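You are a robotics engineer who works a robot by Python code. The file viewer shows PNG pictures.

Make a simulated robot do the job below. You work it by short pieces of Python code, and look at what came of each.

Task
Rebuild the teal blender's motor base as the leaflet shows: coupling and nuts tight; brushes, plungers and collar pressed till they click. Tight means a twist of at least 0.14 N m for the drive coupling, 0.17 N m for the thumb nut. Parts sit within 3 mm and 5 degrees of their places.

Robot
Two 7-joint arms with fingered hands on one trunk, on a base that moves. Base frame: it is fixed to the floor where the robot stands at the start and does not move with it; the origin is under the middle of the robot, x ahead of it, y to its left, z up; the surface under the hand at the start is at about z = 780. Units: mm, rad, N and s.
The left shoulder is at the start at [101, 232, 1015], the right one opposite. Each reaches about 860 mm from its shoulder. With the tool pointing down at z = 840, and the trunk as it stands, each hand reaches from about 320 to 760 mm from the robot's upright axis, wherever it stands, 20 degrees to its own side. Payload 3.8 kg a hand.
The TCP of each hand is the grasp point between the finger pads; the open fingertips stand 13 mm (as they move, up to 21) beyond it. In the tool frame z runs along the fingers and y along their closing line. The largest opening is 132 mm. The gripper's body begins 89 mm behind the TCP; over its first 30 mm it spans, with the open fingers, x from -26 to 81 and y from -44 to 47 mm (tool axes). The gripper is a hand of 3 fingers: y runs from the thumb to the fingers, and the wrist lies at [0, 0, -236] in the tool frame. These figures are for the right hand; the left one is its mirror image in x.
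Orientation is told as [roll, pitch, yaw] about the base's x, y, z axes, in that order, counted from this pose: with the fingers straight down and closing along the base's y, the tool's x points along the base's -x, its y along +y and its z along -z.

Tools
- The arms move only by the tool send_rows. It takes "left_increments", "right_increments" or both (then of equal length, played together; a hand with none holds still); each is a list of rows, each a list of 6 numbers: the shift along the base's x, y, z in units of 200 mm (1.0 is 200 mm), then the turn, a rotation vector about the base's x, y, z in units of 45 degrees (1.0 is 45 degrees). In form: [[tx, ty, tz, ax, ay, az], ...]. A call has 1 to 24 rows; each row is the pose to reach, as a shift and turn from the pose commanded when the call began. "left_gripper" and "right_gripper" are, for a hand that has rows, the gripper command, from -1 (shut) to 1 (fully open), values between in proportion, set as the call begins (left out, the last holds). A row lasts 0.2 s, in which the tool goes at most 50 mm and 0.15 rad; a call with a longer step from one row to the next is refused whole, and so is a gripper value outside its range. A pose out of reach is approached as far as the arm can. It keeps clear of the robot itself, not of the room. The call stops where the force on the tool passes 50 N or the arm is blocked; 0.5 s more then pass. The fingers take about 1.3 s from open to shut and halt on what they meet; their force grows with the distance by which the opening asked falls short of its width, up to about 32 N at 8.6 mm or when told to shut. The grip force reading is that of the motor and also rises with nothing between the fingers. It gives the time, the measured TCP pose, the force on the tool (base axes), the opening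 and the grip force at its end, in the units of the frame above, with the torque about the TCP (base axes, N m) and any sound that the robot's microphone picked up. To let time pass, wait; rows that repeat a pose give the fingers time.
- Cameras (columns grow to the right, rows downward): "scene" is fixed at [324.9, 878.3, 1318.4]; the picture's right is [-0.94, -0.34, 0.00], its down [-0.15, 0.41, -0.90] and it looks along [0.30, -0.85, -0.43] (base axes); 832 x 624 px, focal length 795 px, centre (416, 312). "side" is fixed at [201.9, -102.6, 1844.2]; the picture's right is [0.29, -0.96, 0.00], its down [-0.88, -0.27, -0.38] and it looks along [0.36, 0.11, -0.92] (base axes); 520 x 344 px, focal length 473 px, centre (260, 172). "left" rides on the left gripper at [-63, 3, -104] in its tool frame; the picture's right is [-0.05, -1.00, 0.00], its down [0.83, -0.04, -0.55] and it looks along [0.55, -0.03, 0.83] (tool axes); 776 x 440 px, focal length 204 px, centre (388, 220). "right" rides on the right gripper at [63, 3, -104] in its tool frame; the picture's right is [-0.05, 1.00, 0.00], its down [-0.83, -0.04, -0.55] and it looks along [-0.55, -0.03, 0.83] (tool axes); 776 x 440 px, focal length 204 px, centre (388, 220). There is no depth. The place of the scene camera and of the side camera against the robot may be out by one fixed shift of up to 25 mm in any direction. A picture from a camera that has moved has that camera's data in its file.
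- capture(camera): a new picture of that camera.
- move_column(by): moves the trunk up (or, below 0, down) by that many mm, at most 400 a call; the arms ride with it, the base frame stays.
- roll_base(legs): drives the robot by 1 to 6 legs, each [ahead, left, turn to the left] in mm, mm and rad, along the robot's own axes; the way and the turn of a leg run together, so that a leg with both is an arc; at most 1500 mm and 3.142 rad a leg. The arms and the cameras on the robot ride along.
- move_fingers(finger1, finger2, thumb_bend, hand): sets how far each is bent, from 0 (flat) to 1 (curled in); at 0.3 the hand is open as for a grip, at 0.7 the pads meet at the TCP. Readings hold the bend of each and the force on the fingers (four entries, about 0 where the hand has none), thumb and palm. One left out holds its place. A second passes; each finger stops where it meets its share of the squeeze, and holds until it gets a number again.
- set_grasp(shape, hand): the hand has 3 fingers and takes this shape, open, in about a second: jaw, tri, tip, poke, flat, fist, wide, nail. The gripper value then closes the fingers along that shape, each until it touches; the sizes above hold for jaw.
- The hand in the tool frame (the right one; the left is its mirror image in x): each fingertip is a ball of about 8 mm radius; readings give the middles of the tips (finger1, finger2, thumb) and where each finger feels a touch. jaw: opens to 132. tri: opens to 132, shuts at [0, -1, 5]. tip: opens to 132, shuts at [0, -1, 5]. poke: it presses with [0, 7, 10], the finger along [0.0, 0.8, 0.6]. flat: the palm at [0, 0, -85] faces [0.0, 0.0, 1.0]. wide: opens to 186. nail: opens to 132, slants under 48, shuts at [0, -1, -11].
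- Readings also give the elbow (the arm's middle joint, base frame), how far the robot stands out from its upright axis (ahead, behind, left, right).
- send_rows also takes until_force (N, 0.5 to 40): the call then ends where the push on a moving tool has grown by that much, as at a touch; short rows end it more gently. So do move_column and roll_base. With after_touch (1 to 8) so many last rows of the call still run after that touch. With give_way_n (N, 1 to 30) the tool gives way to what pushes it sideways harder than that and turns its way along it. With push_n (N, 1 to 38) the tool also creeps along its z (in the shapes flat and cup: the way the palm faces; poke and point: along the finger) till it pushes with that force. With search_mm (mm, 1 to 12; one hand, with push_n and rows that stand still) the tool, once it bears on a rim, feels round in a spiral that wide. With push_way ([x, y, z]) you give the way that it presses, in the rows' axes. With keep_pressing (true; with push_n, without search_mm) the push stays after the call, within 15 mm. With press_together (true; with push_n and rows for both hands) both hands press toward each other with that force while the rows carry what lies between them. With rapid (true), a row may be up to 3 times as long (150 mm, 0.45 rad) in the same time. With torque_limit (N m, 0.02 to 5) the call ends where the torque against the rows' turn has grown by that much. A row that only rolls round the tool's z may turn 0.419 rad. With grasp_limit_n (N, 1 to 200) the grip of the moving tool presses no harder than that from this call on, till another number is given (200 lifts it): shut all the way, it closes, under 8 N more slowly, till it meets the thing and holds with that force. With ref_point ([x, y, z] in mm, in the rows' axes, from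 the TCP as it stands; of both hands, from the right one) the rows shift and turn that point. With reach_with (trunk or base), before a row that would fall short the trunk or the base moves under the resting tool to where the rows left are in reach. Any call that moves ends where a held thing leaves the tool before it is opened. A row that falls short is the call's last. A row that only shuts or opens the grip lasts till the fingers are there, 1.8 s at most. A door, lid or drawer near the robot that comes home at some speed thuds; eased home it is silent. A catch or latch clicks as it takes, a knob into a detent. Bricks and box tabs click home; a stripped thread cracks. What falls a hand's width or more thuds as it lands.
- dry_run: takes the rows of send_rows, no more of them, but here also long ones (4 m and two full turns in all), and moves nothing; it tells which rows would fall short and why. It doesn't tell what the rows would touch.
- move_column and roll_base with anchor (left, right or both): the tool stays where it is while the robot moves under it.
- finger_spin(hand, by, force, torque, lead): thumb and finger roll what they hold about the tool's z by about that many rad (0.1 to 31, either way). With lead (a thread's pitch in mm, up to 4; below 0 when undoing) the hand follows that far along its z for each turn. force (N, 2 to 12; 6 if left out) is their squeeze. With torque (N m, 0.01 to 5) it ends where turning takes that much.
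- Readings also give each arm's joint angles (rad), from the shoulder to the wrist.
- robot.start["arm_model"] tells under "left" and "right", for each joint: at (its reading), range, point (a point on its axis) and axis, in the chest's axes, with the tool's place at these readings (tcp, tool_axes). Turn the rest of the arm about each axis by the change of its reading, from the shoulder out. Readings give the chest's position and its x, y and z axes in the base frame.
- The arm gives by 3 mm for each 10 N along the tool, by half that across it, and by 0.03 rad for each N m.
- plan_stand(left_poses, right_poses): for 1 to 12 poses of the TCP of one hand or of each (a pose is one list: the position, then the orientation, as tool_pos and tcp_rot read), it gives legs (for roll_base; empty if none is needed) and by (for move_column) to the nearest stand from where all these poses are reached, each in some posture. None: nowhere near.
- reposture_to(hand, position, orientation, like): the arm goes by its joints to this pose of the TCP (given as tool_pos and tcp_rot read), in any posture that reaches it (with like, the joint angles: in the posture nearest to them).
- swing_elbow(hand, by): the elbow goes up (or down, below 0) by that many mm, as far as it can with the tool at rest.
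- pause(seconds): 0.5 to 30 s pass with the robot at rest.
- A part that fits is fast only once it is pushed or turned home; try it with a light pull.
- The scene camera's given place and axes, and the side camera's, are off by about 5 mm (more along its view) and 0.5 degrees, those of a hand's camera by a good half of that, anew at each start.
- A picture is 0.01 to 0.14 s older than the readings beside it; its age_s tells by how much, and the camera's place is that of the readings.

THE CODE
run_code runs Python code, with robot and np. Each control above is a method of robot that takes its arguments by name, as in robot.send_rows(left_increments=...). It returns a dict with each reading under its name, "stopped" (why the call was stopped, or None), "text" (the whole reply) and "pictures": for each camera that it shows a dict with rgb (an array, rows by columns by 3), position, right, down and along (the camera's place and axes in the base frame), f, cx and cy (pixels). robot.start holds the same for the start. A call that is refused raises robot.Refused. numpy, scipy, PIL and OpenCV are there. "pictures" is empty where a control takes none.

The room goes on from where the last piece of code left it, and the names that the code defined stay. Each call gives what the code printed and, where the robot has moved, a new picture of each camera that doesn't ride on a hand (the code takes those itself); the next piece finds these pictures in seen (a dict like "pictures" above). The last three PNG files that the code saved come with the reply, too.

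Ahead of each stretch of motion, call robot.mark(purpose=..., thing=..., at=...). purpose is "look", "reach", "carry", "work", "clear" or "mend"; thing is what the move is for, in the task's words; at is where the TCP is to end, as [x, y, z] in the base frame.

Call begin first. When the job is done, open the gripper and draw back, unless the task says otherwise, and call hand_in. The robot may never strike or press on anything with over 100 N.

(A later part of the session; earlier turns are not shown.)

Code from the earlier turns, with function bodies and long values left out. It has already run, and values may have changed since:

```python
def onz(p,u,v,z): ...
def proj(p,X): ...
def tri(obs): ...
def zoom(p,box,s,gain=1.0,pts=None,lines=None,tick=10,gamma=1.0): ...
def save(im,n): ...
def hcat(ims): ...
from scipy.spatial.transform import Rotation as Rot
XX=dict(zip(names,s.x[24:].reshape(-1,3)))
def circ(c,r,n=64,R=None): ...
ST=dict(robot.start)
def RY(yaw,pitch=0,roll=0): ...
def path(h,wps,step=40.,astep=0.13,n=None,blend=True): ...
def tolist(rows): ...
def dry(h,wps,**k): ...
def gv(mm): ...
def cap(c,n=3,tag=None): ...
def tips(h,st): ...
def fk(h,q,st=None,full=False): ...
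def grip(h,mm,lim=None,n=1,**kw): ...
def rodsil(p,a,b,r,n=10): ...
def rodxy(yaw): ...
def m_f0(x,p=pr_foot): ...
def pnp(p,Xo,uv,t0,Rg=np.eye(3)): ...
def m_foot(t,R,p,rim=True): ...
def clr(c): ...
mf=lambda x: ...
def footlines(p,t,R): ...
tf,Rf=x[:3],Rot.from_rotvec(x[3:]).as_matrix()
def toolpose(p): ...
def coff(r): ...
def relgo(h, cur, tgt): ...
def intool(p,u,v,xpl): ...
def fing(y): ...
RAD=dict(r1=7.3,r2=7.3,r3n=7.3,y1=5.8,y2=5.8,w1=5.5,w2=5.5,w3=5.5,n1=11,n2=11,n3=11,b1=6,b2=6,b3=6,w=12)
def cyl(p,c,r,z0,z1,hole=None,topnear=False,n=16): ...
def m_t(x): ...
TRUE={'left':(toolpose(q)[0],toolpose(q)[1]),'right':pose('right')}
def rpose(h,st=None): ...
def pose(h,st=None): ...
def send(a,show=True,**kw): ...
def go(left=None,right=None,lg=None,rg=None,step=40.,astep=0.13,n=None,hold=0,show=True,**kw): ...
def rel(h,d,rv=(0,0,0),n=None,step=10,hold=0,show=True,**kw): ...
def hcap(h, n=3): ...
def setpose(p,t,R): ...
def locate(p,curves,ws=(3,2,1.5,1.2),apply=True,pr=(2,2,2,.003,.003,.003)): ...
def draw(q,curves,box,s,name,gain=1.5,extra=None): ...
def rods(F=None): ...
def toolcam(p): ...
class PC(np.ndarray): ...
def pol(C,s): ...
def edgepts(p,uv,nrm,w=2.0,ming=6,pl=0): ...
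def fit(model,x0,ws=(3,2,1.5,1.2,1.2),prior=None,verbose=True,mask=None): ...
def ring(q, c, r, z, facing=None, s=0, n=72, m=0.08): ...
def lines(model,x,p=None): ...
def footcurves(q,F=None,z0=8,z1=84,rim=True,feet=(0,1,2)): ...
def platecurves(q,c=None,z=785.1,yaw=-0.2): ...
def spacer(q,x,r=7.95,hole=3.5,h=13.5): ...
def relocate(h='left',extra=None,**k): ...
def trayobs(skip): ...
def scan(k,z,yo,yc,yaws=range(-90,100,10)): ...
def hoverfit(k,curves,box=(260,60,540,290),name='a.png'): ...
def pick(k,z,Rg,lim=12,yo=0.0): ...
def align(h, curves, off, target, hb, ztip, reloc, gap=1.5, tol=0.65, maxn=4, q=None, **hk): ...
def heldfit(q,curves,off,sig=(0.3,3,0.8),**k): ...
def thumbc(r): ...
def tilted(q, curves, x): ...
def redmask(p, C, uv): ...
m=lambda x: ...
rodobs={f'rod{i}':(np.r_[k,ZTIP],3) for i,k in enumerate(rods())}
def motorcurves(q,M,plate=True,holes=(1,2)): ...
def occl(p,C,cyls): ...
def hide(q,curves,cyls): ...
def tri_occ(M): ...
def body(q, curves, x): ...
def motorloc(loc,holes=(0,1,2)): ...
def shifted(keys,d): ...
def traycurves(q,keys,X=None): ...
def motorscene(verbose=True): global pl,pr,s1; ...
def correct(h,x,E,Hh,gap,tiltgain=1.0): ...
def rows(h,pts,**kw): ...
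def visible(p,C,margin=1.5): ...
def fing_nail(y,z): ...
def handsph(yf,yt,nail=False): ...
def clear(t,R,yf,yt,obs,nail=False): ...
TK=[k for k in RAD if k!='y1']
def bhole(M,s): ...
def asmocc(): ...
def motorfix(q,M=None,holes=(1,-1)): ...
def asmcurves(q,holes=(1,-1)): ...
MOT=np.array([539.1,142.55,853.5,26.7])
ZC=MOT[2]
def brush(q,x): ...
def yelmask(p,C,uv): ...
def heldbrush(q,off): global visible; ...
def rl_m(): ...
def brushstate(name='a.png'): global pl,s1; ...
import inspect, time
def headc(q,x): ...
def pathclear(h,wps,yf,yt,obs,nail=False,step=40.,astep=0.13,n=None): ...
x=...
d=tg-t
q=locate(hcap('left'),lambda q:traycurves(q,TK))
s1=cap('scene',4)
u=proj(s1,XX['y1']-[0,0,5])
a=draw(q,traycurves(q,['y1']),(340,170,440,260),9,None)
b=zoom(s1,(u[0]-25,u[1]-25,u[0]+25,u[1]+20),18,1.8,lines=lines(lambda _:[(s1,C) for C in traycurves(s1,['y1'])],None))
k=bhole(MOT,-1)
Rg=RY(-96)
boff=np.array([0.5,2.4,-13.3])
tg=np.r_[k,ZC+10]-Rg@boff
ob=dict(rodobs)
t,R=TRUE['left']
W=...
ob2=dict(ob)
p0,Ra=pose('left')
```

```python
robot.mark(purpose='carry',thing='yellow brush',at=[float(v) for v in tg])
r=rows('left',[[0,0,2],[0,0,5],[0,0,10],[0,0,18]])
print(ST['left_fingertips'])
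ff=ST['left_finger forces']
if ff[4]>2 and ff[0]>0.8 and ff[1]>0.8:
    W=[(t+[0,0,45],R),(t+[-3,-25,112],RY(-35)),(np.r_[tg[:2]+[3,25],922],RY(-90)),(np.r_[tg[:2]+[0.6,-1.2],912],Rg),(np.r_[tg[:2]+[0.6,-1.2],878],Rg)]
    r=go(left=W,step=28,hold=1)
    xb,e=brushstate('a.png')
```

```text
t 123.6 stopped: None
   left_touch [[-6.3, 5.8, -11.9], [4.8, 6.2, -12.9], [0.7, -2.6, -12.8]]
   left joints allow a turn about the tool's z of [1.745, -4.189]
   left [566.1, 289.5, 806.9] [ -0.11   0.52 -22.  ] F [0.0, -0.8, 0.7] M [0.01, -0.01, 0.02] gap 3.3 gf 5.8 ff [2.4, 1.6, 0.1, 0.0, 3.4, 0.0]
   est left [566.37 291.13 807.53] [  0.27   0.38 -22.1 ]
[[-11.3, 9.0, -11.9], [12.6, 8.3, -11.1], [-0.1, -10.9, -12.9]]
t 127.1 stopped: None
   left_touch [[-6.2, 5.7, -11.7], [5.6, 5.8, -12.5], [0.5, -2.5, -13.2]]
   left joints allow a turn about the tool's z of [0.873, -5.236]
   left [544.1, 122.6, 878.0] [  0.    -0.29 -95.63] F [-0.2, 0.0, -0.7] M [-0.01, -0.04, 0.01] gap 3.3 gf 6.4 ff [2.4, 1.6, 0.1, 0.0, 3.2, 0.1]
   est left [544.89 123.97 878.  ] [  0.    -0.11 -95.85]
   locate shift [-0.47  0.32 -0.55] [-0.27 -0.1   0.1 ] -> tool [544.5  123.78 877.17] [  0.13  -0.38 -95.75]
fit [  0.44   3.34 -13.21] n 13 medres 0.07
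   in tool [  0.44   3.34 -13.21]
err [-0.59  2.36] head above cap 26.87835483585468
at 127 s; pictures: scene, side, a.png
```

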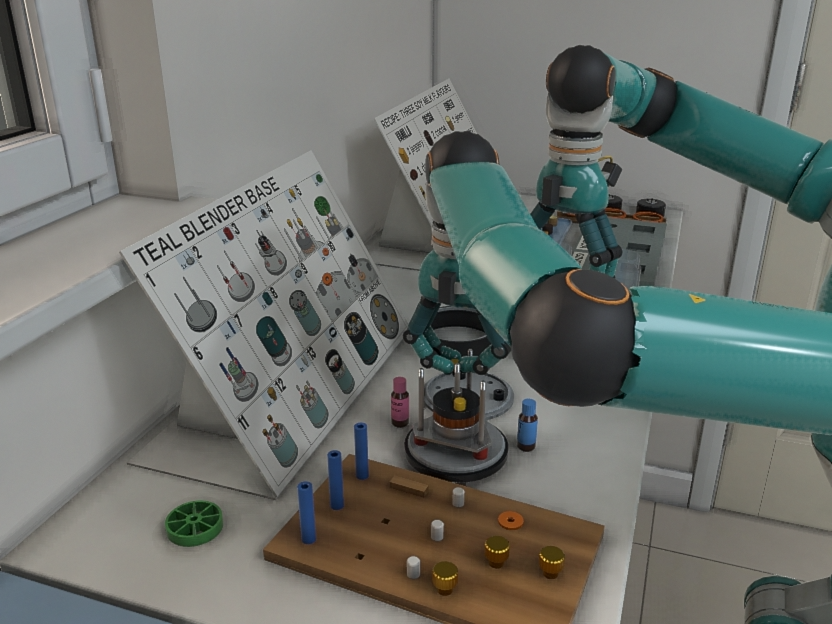

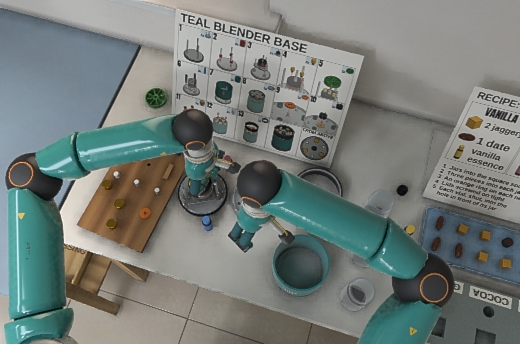

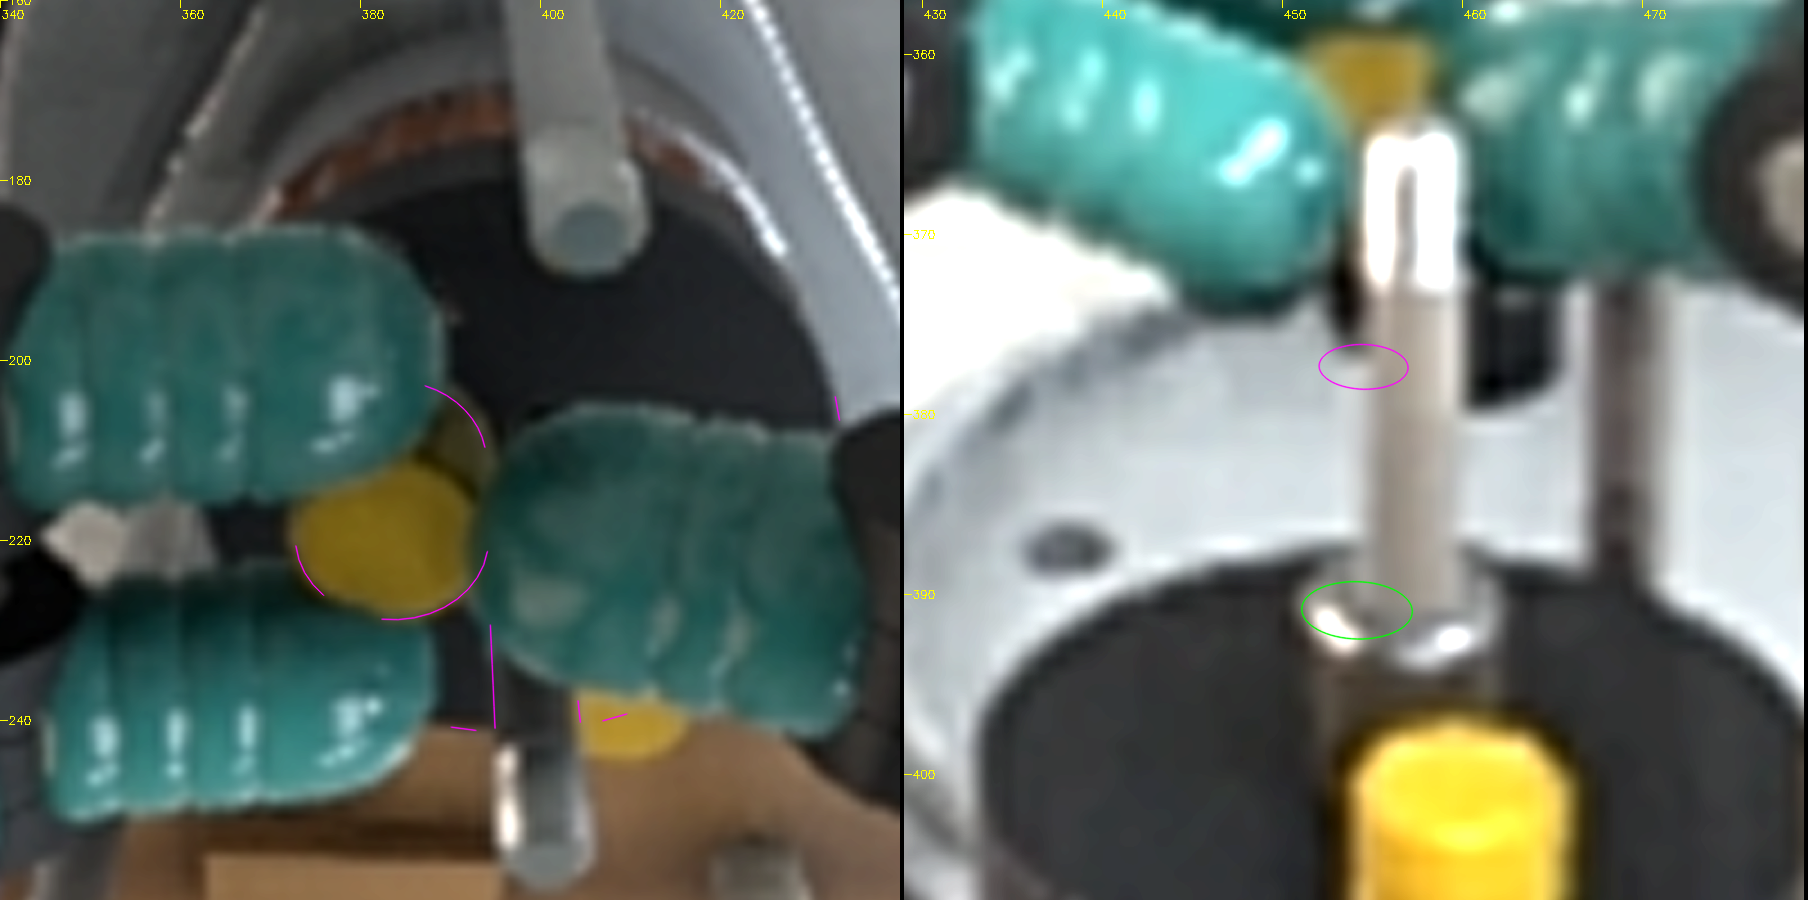

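```python
boff=np.array([0.44,3.3,-13.2])
r=rows('left',[[-0.1,1.8,-6],[-0.1,2.4,-11],[-0.1,2.4,-14],[-0.1,2.4,-14]])
xb,e=brushstate('a.png')
```

```text
t 128.1 stopped: None
   left_touch [[-6.7, 5.7, -11.4], [5.6, 5.2, -12.3], [-0.2, -2.7, -12.9]]
   left joints allow a turn about the tool's z of [0.873, -5.236]
   left [545.3, 126.8, 863.4] [  0.    -0.29 -95.63] F [0.2, 1.0, 0.1] M [0.02, -0.01, 0.02] gap 3.3 gf 6.0 ff [2.4, 1.6, 0.0, 0.0, 3.2, 0.0]
   est left [544.42 126.2  863.18] [  0.12  -0.38 -95.74]
   locate shift [1.03 0.86 0.71] [-0.07  0.09 -0.  ] -> tool [545.28 126.93 863.81] [  0.04  -0.45 -95.74]
fit [  0.37   3.38 -13.23] n 16 medres 0.15
   in tool [  0.37   3.38 -13.23]
err [-1.43 -0.73] head above cap 13.532094078350951
at 128 s; pictures: scene, side, a.png
```

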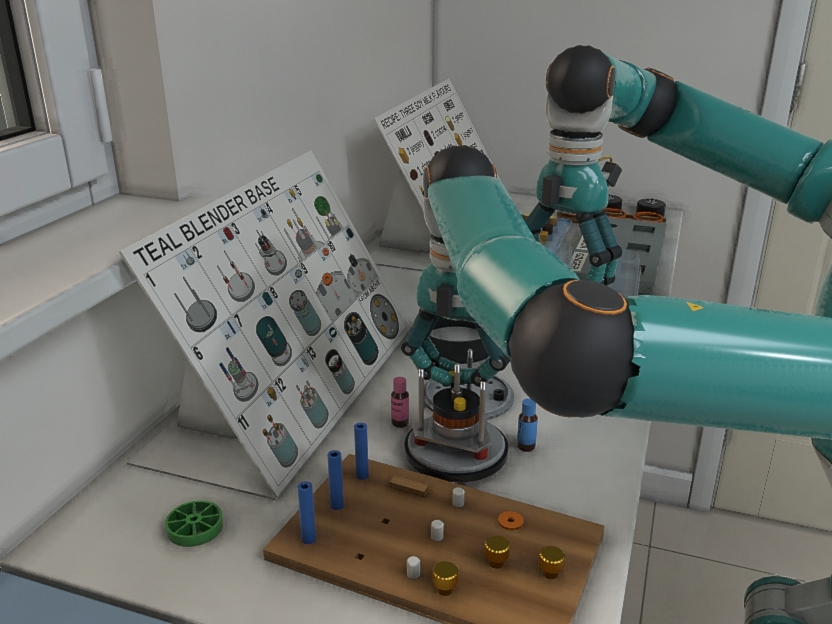

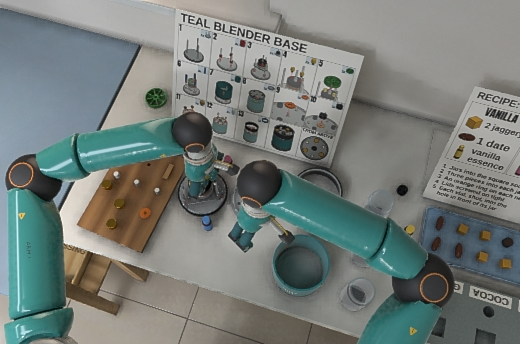

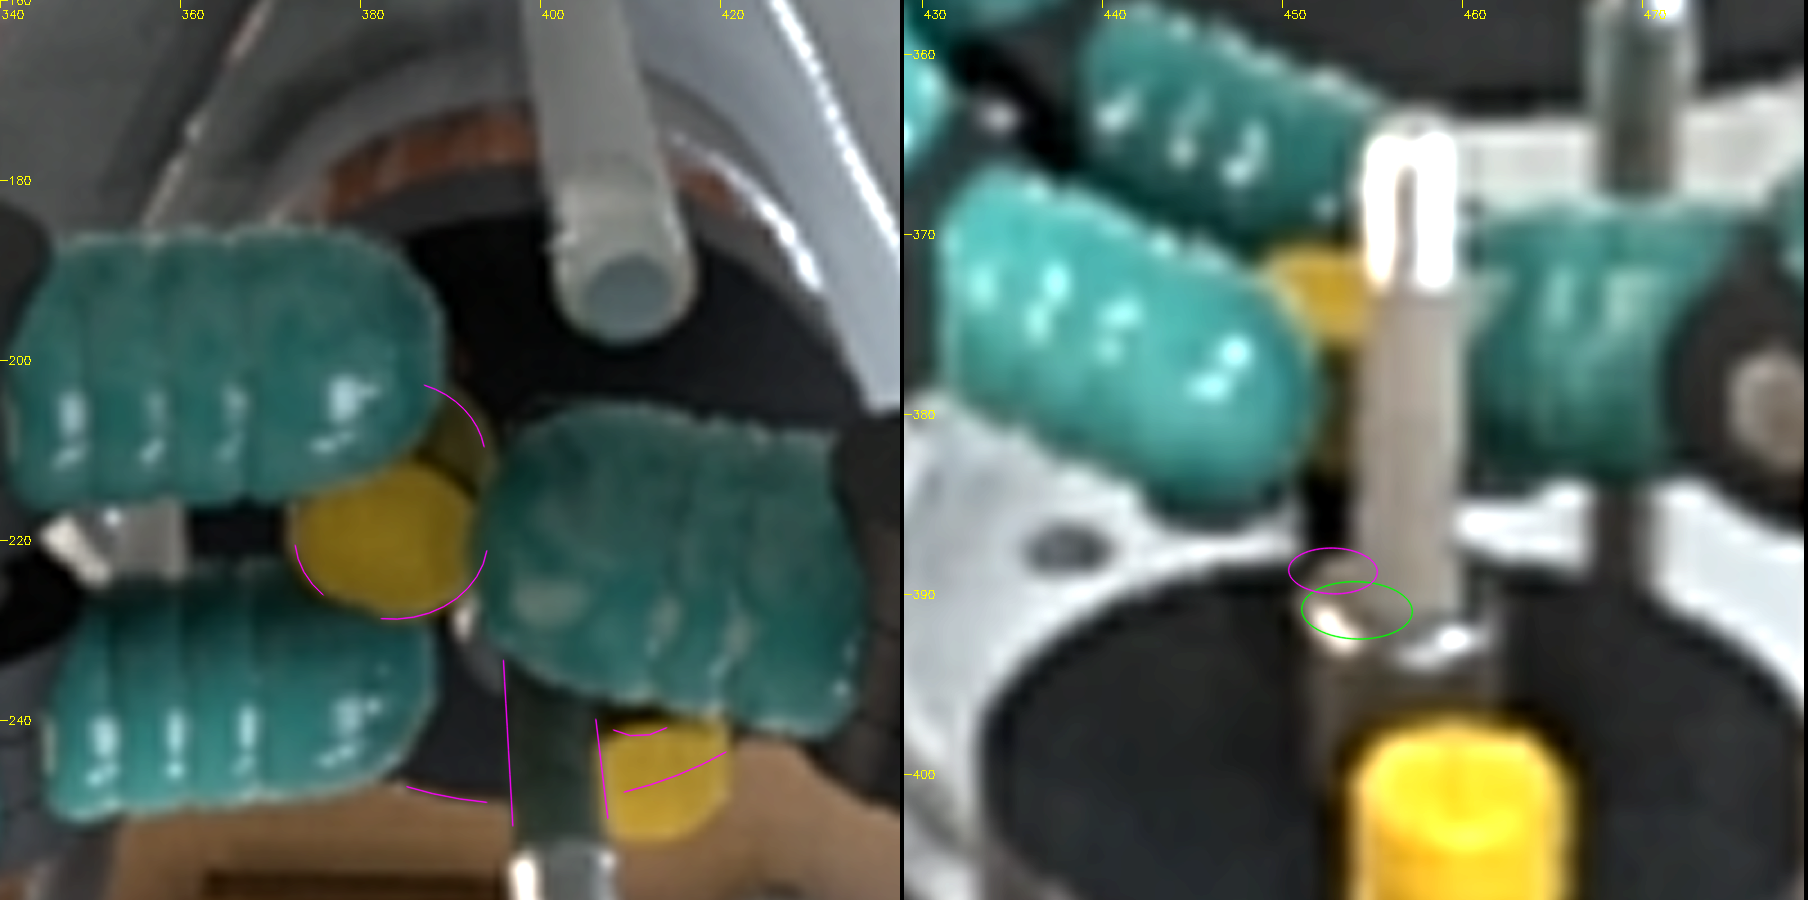

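```python
ex,ey=-1.05,-0.75
r=rows('left',[[ex,ey,-0.5],[ex,ey,-1.5],[ex,ey,-3.5],[ex,ey,-6],[ex,ey,-9],[ex,ey,-11.5],[ex,ey,-12.8]],until_force=2.5)
xb,e=brushstate('a.png')
```

```text
t 129.7 stopped: None
   left_touch [[-6.1, 5.5, -12.7], [4.8, 6.0, -12.5], [0.2, -2.6, -13.1]]
   left joints allow a turn about the tool's z of [0.873, -5.236]
   left [543.2, 126.8, 850.5] [  0.    -0.29 -95.63] F [-0.3, 0.3, 1.3] M [-0.03, 0.0, -0.02] gap 3.3 gf 6.4 ff [2.4, 1.7, 0.1, 0.1, 3.4, 0.0]
   est left [544.21 126.19 851.  ] [  0.04  -0.45 -95.74]
   locate shift [-0.09  0.6  -0.04] [ 0.02 -0.05  0.06] -> tool [544.14 126.83 851.  ] [  0.08  -0.42 -95.68]
fit [  0.51   3.25 -13.45] n 13 medres 0.13
   in tool [  0.51   3.25 -13.45]
err [-0.16 -0.78] head above cap 0.9380788637143951
at 130 s; pictures: scene, side, a.png
```

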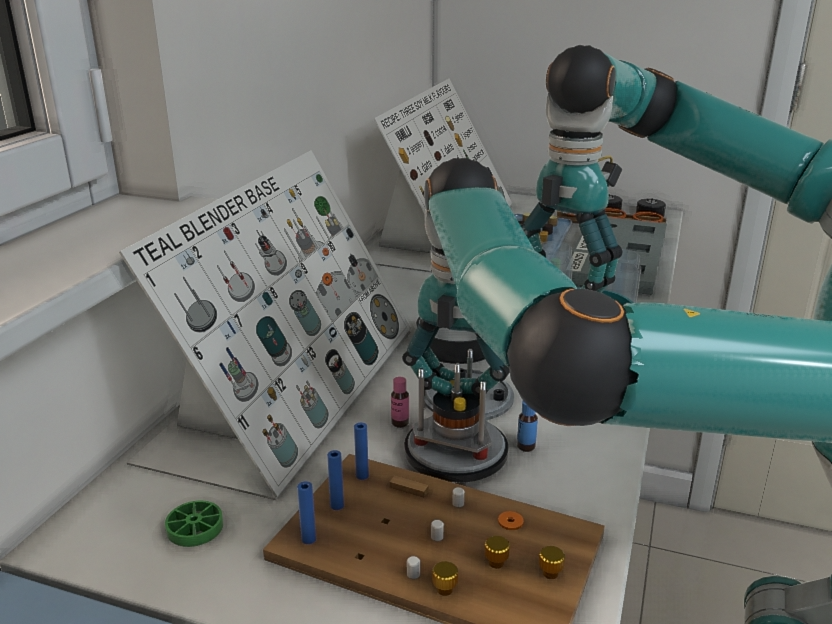

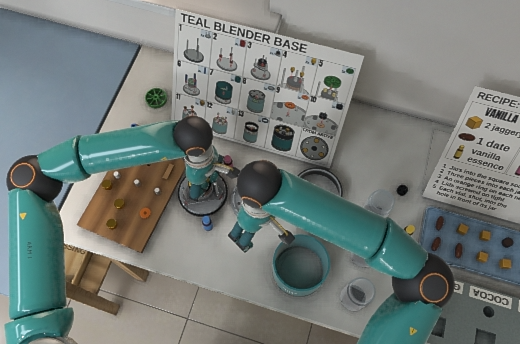

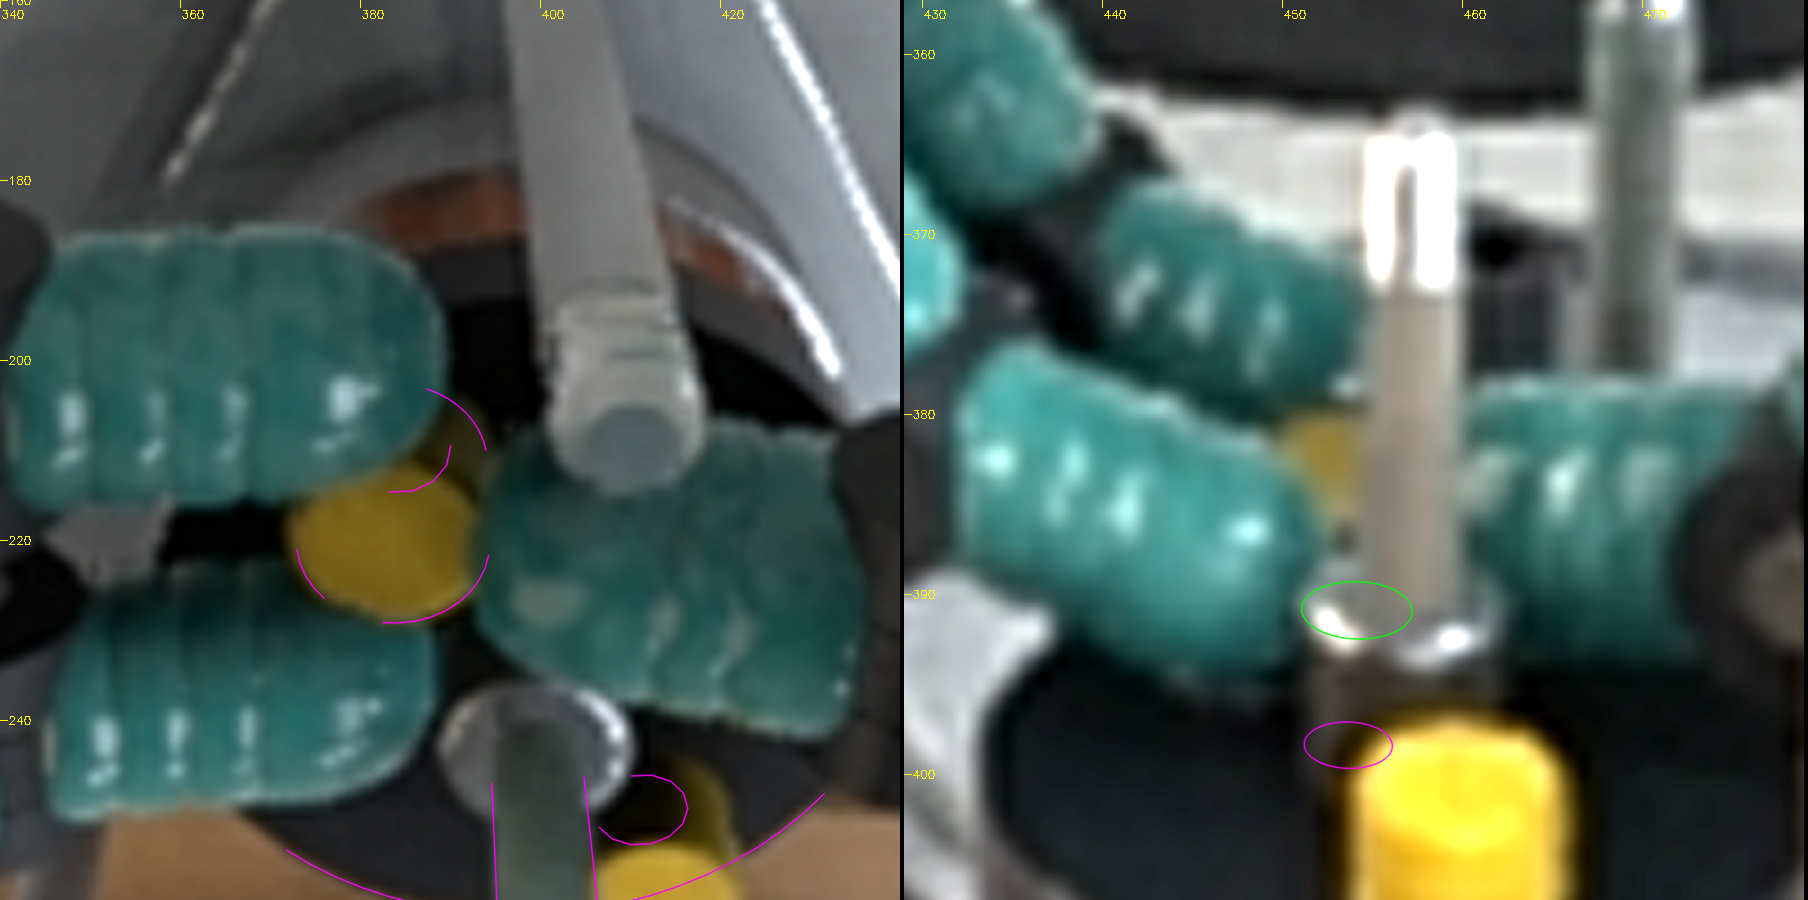

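```python
t,R=TRUE['left']
d=np.r_[k,0]-np.r_[t[:2],0]-R@np.array([0.7,-13.6,0]); d[2]=0; print(d)
robot.mark(purpose='work',thing='yellow brush',at=[float(t[0]+d[0]),float(t[1]+d[1]),858.5])
r=send({'left_increments':tolist([list(np.array(p)/200)+[0,0,0] for p in [[0,0,0.3],[0,0,1.5],[0,0,7],[0.2*d[0],0.2*d[1],12.5],[0.7*d[0],0.7*d[1],13.5],[d[0],d[1],12.5]]]),'left_gripper':gv(9)},grasp_limit_n=200)
pl=rl_m(); t,R=TRUE['left']; th=t+R@np.array(ST['left_fingertips'][2]); print('thumb',th,'k',k)
e=k-th[:2]
if np.linalg.norm(e)<3.5:
    dz=t[2]-853.3
    r=rows('left',[[0.6*e[0],0.6*e[1],-dz*i/7] for i in range(1,8)],until_force=14)
    CMD=TRUE['left']; print(ST['left_fingertips'])
s1=cap('scene',4); u=proj(s1,np.r_[k,ZC+8])
pl=hcap('left')
a=draw(pl,[],(340,160,460,280),7,None)
b=zoom(s1,(u[0]-25,u[1]-28,u[0]+25,u[1]+22),16,2.2,lines=[(proj(s1,circ(np.r_[k,ZC+10],6)),(0,255,0))])
save(hcat([a,b]),'a.png')
```

```text
[16.58 -2.53  0.  ]
t 131.7 stopped: None
   left joints allow a turn about the tool's z of [0.698, -5.236]
   left [560.4, 123.3, 863.1] [ -0.11  -0.29 -95.63] F [-0.3, -0.2, 0.2] M [-0.02, -0.01, 0.0] gap 9.3 gf 0.1 ff [0.1, 0.0, 0.0, 0.0, 0.0, 0.0]
   est left [560.71 124.26 863.48] [  0.07  -0.42 -95.68]
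   locate shift [ 0.35 -0.45 -0.43] [ 0.02  0.05 -0.09] -> tool [561.06 123.85 863.08] [  0.02  -0.4  -95.77]
thumb [547.68 125.88 874.46] k [547.26 126.34]
t 133.4 stopped: None
   left_touch [None, None, [0.2, -11.7, -5.1]]
   left joints allow a turn about the tool's z of [0.698, -5.236]
   heard snap
   left [559.5, 123.9, 859.2] [ -0.17  -0.34 -95.74] F [-0.9, 0.3, 9.5] M [0.0, 0.08, 0.01] gap 10.0 gf 0.1 ff [0.0, 0.1, 0.0, 0.1, 9.3, 0.1]
   est left [560.78 124.12 853.4 ] [  0.01  -0.4  -95.77]
[[-11.7, 13.6, -10.8], [11.4, 12.2, -11.0], [-0.2, -11.7, -13.4]]
at 133 s; pictures: scene, side, a.png
```

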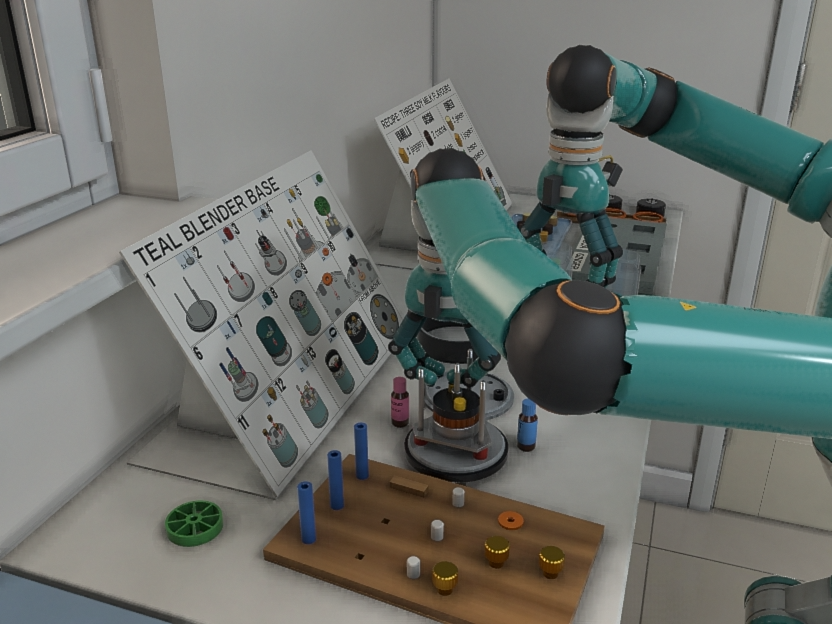

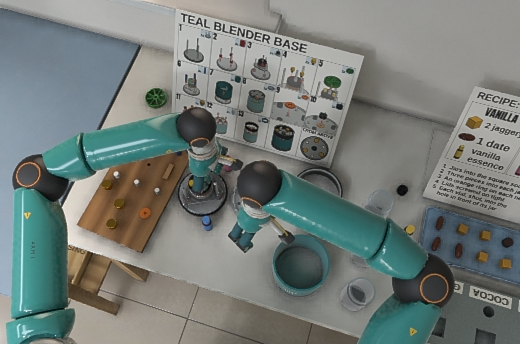

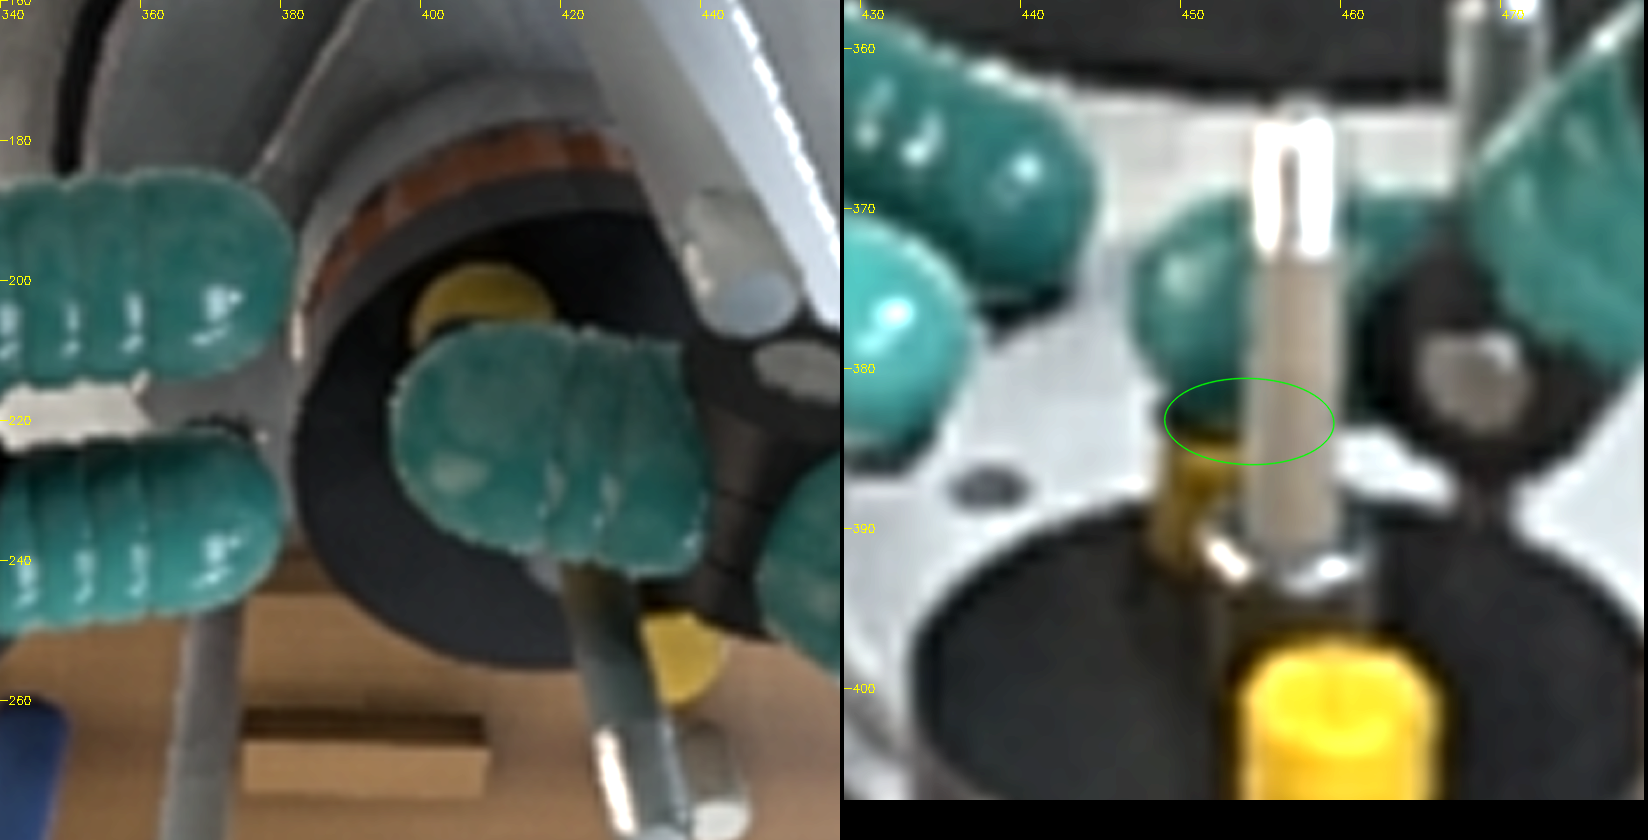

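```python
RAD.pop('y1',None)
s1=cap('scene',8); s2=cap('side',8)
a=zoom(s1,(160,492,230,554),13,1.8)
b=zoom(s1,(300,168,350,245),10.4,1.5)
save(hcat([a,b]),'a.png')
a=zoom(s2,(138,82,176,116),22,1.5); b=zoom(s2,(308,50,352,100),15,1.3)
save(hcat([a,b]),'b.png')
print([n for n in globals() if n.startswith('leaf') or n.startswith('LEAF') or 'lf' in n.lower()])
import os; print(os.listdir('.'))
```

```text
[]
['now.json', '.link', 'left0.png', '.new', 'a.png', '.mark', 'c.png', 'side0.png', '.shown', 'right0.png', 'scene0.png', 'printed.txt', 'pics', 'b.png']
at 133 s; pictures: a.png, b.png
```

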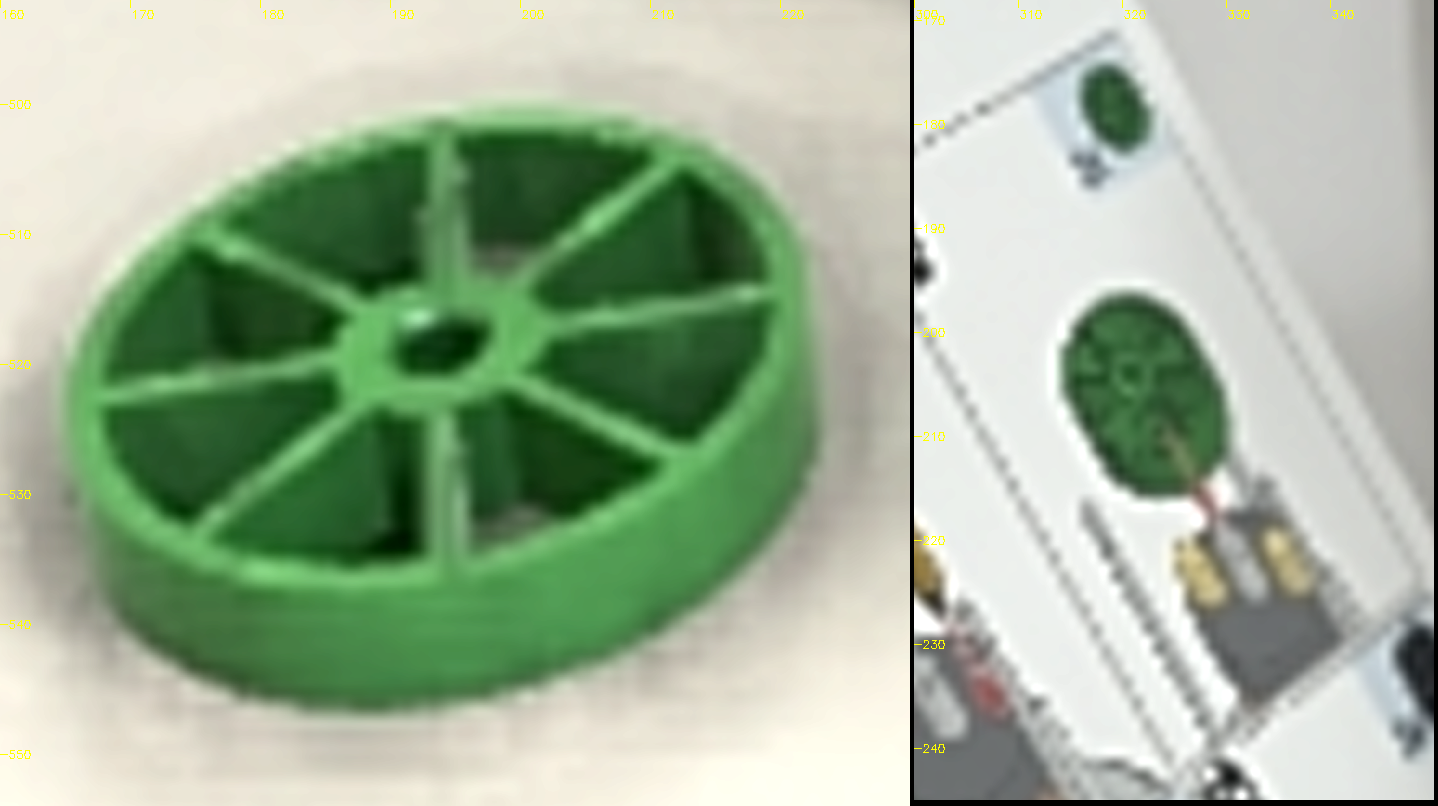

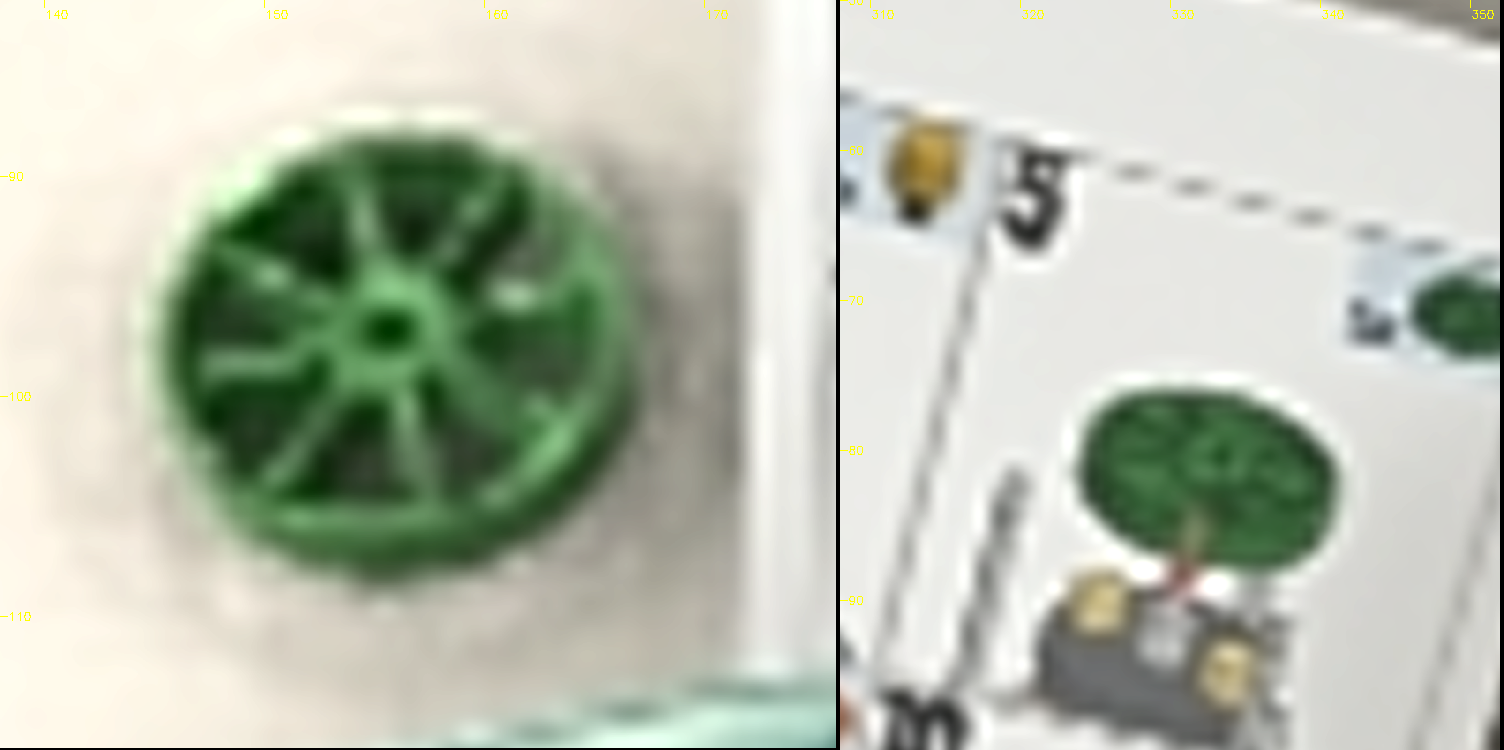

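```python
print(onz(s1,(193.8,518.3),795),onz(s2,(155.5,96.9),795))
def fanc(q,x,r=29,h=14,hub=True):
    c=x[:2];z=x[2]
    o=[ring(q,c,r,z,False,1),ring(q,c,r,z-h,True,1),ring(q,c,r-2,z,False,1),ring(q,c,3.7,z,None,1,18)]
    return o
c0=onz(s1,(193.8,518.3),795)
x=fit(lambda x:[(s1,C) for C in fanc(s1,x[:3],x[3],x[2]-x[4])]+[(s2,C) for C in fanc(s2,x[:3],x[3],x[2]-x[4])[:2]],[c0[0],c0[1],795,29,781],ws=(2.5,2,1.5,1.2),prior=(9,9,3,3,0.3))
FAN=x.copy()
save(hcat([zoom(s1,(160,492,230,554),12,1.8,lines=lines(lambda _:[(s1,C) for C in fanc(s1,x[:3],x[3],x[2]-x[4])],None)),zoom(s2,(138,82,176,116),22,1.5,lines=lines(lambda _:[(s2,C) for C in fanc(s2,x[:3],x[3],x[2]-x[4])],None))]),'a.png')
# leaflet corners
for uv in [(277,497),(127,464)]: print(onz(s1,uv,781))
Rf=x[3]
yf=np.sqrt((Rf+8)**2-144); yt=Rf+8; print(yf,yt)
for yaw in range(-130,111,10):
    Rg=RY(yaw); yc=(yt-yf)/2
    tg=np.r_[MOT[:2],ZC+12+7+5]-Rg@np.array([0,yc,0])
    print(yaw,list(clear(tg,Rg,yf+yc,yt-yc,rodobs).items())[0],list(clear(tg,Rg,yf+yc+5,yt-yc+5,rodobs).items())[0],end=' | ')
```

```text
Traceback (most recent call last):
  File "code88", line 2, in <module>
    print(onz(s1,(193.8,518.3),795),onz(s2,(155.5,96.9),795))
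          ~~~^^^^^^^^^^^^^^^^^^^^^^
TypeError: onz() missing 1 required positional argument: 'z'
at 133 s; pictures: none, as the robot has not moved
```

```python
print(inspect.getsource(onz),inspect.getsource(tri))
print(onz(s1,193.8,518.3,795),onz(s2,155.5,96.9,795))
def fanc(q,x,r=29,h=14,hub=True):
    c=x[:2];z=x[2]
    o=[ring(q,c,r,z,False,1),ring(q,c,r,z-h,True,1),ring(q,c,r-2,z,False,1),ring(q,c,3.7,z,None,1,18)]
    return o
c0=onz(s1,193.8,518.3,795)
x=fit(lambda x:[(s1,C) for C in fanc(s1,x[:3],x[3],x[2]-x[4])]+[(s2,C) for C in fanc(s2,x[:3],x[3],x[2]-x[4])[:2]],[c0[0],c0[1],795,29,781],ws=(2.5,2,1.5,1.2),prior=(9,9,3,3,0.3))
FAN=x.copy()
save(hcat([zoom(s1,(160,492,230,554),12,1.8,lines=lines(lambda _:[(s1,C) for C in fanc(s1,x[:3],x[3],x[2]-x[4])],None)),zoom(s2,(138,82,176,116),22,1.5,lines=lines(lambda _:[(s2,C) for C in fanc(s2,x[:3],x[3],x[2]-x[4])],None))]),'a.png')
for uv in [(277,497),(127,464)]: print(onz(s1,*uv,781))
Rf=x[3]
yf=np.sqrt((Rf+8)**2-144); yt=Rf+8; print(yf,yt)
for yaw in range(-130,111,10):
    Rg=RY(yaw); yc=(yt-yf)/2
    tg=np.r_[MOT[:2],ZC+12+7+5]-Rg@np.array([0,yc,0])
    print(yaw,list(clear(tg,Rg,yf+yc,yt-yc,rodobs).items())[0],list(clear(tg,Rg,yf+yc+5,yt-yc+5,rodobs).items())[0],end=' | ')
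```

```text
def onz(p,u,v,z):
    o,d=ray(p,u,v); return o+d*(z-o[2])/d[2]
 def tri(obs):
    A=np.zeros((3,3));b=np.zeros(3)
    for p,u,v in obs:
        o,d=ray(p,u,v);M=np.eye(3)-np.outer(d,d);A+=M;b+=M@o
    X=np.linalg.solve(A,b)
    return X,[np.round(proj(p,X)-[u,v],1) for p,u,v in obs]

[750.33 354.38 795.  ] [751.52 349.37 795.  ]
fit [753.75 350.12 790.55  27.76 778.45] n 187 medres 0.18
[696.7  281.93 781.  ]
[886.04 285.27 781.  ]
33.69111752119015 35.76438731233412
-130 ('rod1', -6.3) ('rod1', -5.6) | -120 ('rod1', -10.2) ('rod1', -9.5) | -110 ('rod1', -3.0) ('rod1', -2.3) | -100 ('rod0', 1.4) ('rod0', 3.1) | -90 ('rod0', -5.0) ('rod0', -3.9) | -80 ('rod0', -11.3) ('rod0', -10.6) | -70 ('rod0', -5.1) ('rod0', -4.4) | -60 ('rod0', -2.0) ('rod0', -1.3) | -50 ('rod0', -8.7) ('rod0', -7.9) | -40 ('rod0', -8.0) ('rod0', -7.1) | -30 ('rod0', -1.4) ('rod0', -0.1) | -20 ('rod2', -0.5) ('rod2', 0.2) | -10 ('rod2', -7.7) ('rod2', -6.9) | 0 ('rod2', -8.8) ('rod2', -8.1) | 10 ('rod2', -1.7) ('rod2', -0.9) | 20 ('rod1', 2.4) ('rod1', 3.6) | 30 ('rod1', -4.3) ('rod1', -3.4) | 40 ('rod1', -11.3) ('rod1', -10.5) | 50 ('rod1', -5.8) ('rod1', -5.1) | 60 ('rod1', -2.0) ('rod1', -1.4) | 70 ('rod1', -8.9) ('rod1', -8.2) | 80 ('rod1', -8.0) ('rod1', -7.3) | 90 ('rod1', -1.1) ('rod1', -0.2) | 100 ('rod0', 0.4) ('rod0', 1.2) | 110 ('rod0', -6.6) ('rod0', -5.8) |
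at 133 s; pictures: a.png
```

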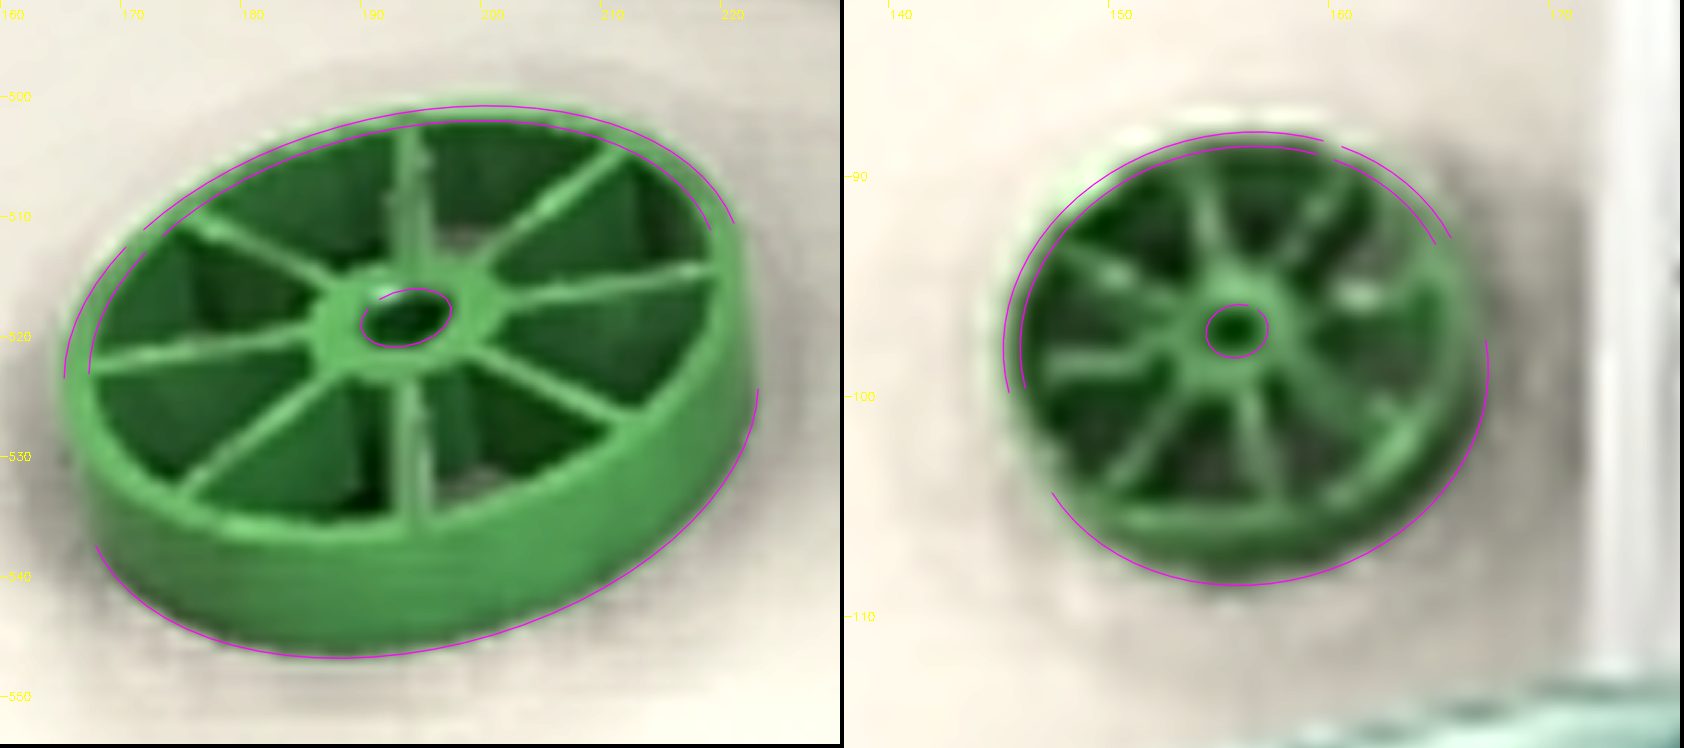

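```python
FAN=np.r_[onz(s1,193.8,518.3,793)[:2],793]; print(FAN)
LT=tri([(s1,122,252),(s2,177,9)]); RT=tri([(s1,311,151),(s2,359,37)]); LB=tri([(s1,277,497),(s2,171,132)]); print(LT,RT,LB)
LT,RT,LB=LT[0],RT[0],LB[0]
def bodysph(h):
    s=1 if h=='right' else -1
    return np.array([(0,0,-112,48),(0,0,-150,42),(0,0,-190,40),(0,0,-236,52),(s*66,0,-104,20),(s*70,0,-122,20),(-s*42,0,-112,16),(-s*42,0,-130,16)],float)
def leafdist(W,r):
    a=RT-LT; b=LB-LT; n=np.cross(a,b); n/=np.linalg.norm(n)
    u=np.clip((W-LT)@a/(a@a),0,1); v=np.clip((W-LT)@b/(b@b),0,1)
    return np.linalg.norm(W-(LT+u[:,None]*a+v[:,None]*b),axis=1)-r-3
def clear2(h,t,R,yf,yt,obs,nail=False):
    Sx=np.vstack([handsph(yf,yt,nail),bodysph(h)]); W=Sx[:,:3]@R.T+t; out={}
    for k,(c,r) in obs.items():
        dh=np.linalg.norm(W[:,:2]-c[:2],axis=1)-r; dv=W[:,2]-c[2]
        d=np.where((dh>0)&(dv>0),np.hypot(dh,dv),np.maximum(dh,dv))-Sx[:,3]; out[k]=round(float(d.min()),1)
    out['leaflet']=round(float(leafdist(W,Sx[:,3]).min()),1)
    return dict(sorted(out.items(),key=lambda kv:kv[1])[:4])
def pathclear(h,wps,yf,yt,obs,nail=False,step=40.,astep=0.13,n=None):
    p0,Ra=pose(h); P=[np.zeros(6)]+[np.array(r) for r in path(h,wps,step,astep,n=n)]; worst={}
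    for a,b in zip(P[:-1],P[1:]):
        for s in np.linspace(0,1,5)[1:]:
            d=a+(b-a)*s; t=p0+d[:3]*200; R=Rot.from_rotvec(d[3:]*np.pi/4).as_matrix()@Ra
            for kk,v in clear2(h,t,R,yf,yt,obs,nail).items():
                if v<worst.get(kk,(1e9,))[0]: worst[kk]=(v,np.round(t))
    return len(P)-1,dict(sorted(worst.items(),key=lambda kv:kv[1][0])[:4])
for yaw in range(-60,100,15): print(yaw,clear2('left',np.r_[FAN[:2],795],RY(yaw),46,46,trayobs(''))['leaflet'],clear2('left',np.r_[FAN[:2],850],RY(yaw),46,46,trayobs(''))['leaflet'],end=' | ')
print()
for yaw in list(range(-106,-96,2))+list(range(-28,-18,2))+list(range(14,24,2))+list(range(92,102,2)):
    Rg=RY(yaw); yc=(yt-yf)/2
    tg=np.r_[MOT[:2],ZC+12+8.5+5]-Rg@np.array([0,yc,0])
    print(yaw,list(clear(tg,Rg,yf+yc,yt-yc,rodobs).items())[:2],list(clear(tg-[0,0,16],Rg,yf+yc,yt-yc,rodobs,True).items())[0])
```

```text
[751.91 352.41 793.  ]
(array([ 844.68,  283.09, 1043.63]), [array([-0.8, -0.5]), array([0. , 0.4])]) (array([ 850.76, -116.99, 1060.79]), [array([-11.5,  -8.9]), array([-0.8, 10. ])]) (array([685.94, 282.47, 778.3 ]), [array([9. , 4.5]), array([ 0.4, -4.1])])
-60 -5.1 -9.6 | -45 11.4 -3.0 | -30 6.8 12.7 | -15 4.2 6.6 | 0 11.2 0.2 | 15 19.3 2.5 | 30 19.3 13.2 | 45 19.3 24.3 | 60 19.3 28.1 | 75 15.6 28.1 | 90 10.2 27.7 | 
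-106 [('rod1', -0.1), ('rod0', 5.1)] ('rod1', 0.4)
-104 [('rod1', 1.3), ('rod0', 3.9)] ('rod1', 1.8)
-102 [('rod0', 2.7), ('rod1', 2.7)] ('rod0', 2.7)
-100 [('rod0', 1.4), ('rod1', 4.2)] ('rod0', 1.4)
-98 [('rod0', 0.2), ('rod1', 5.6)] ('rod0', 0.2)
-28 [('rod0', -0.2), ('rod2', 5.1)] ('rod0', -0.1)
-26 [('rod0', 1.1), ('rod2', 3.7)] ('rod0', 1.1)
-24 [('rod0', 2.3), ('rod2', 2.3)] ('rod0', 2.3)
-22 [('rod2', 0.9), ('rod0', 3.5)] ('rod2', 1.3)
-20 [('rod2', -0.5), ('rod0', 4.8)] ('rod2', -0.1)
14 [('rod2', 1.2), ('rod1', 6.1)] ('rod2', 1.6)
16 [('rod2', 2.6), ('rod1', 4.9)] ('rod2', 3.0)
18 [('rod1', 3.6), ('rod2', 4.0)] ('rod1', 3.6)
20 [('rod1', 2.4), ('rod2', 5.4)] ('rod1', 2.4)
22 [('rod1', 1.1), ('rod2', 6.7)] ('rod1', 1.2)
92 [('rod1', 0.2), ('rod0', 5.9)] ('rod1', 0.3)
94 [('rod1', 1.5), ('rod0', 4.5)] ('rod1', 1.6)
96 [('rod1', 2.7), ('rod0', 3.2)] ('rod1', 2.8)
98 [('rod0', 1.8), ('rod1', 4.0)] ('rod0', 2.1)
100 [('rod0', 0.4), ('rod1', 5.2)] ('rod0', 0.8)
at 133 s; pictures: none, as the robot has not moved
```

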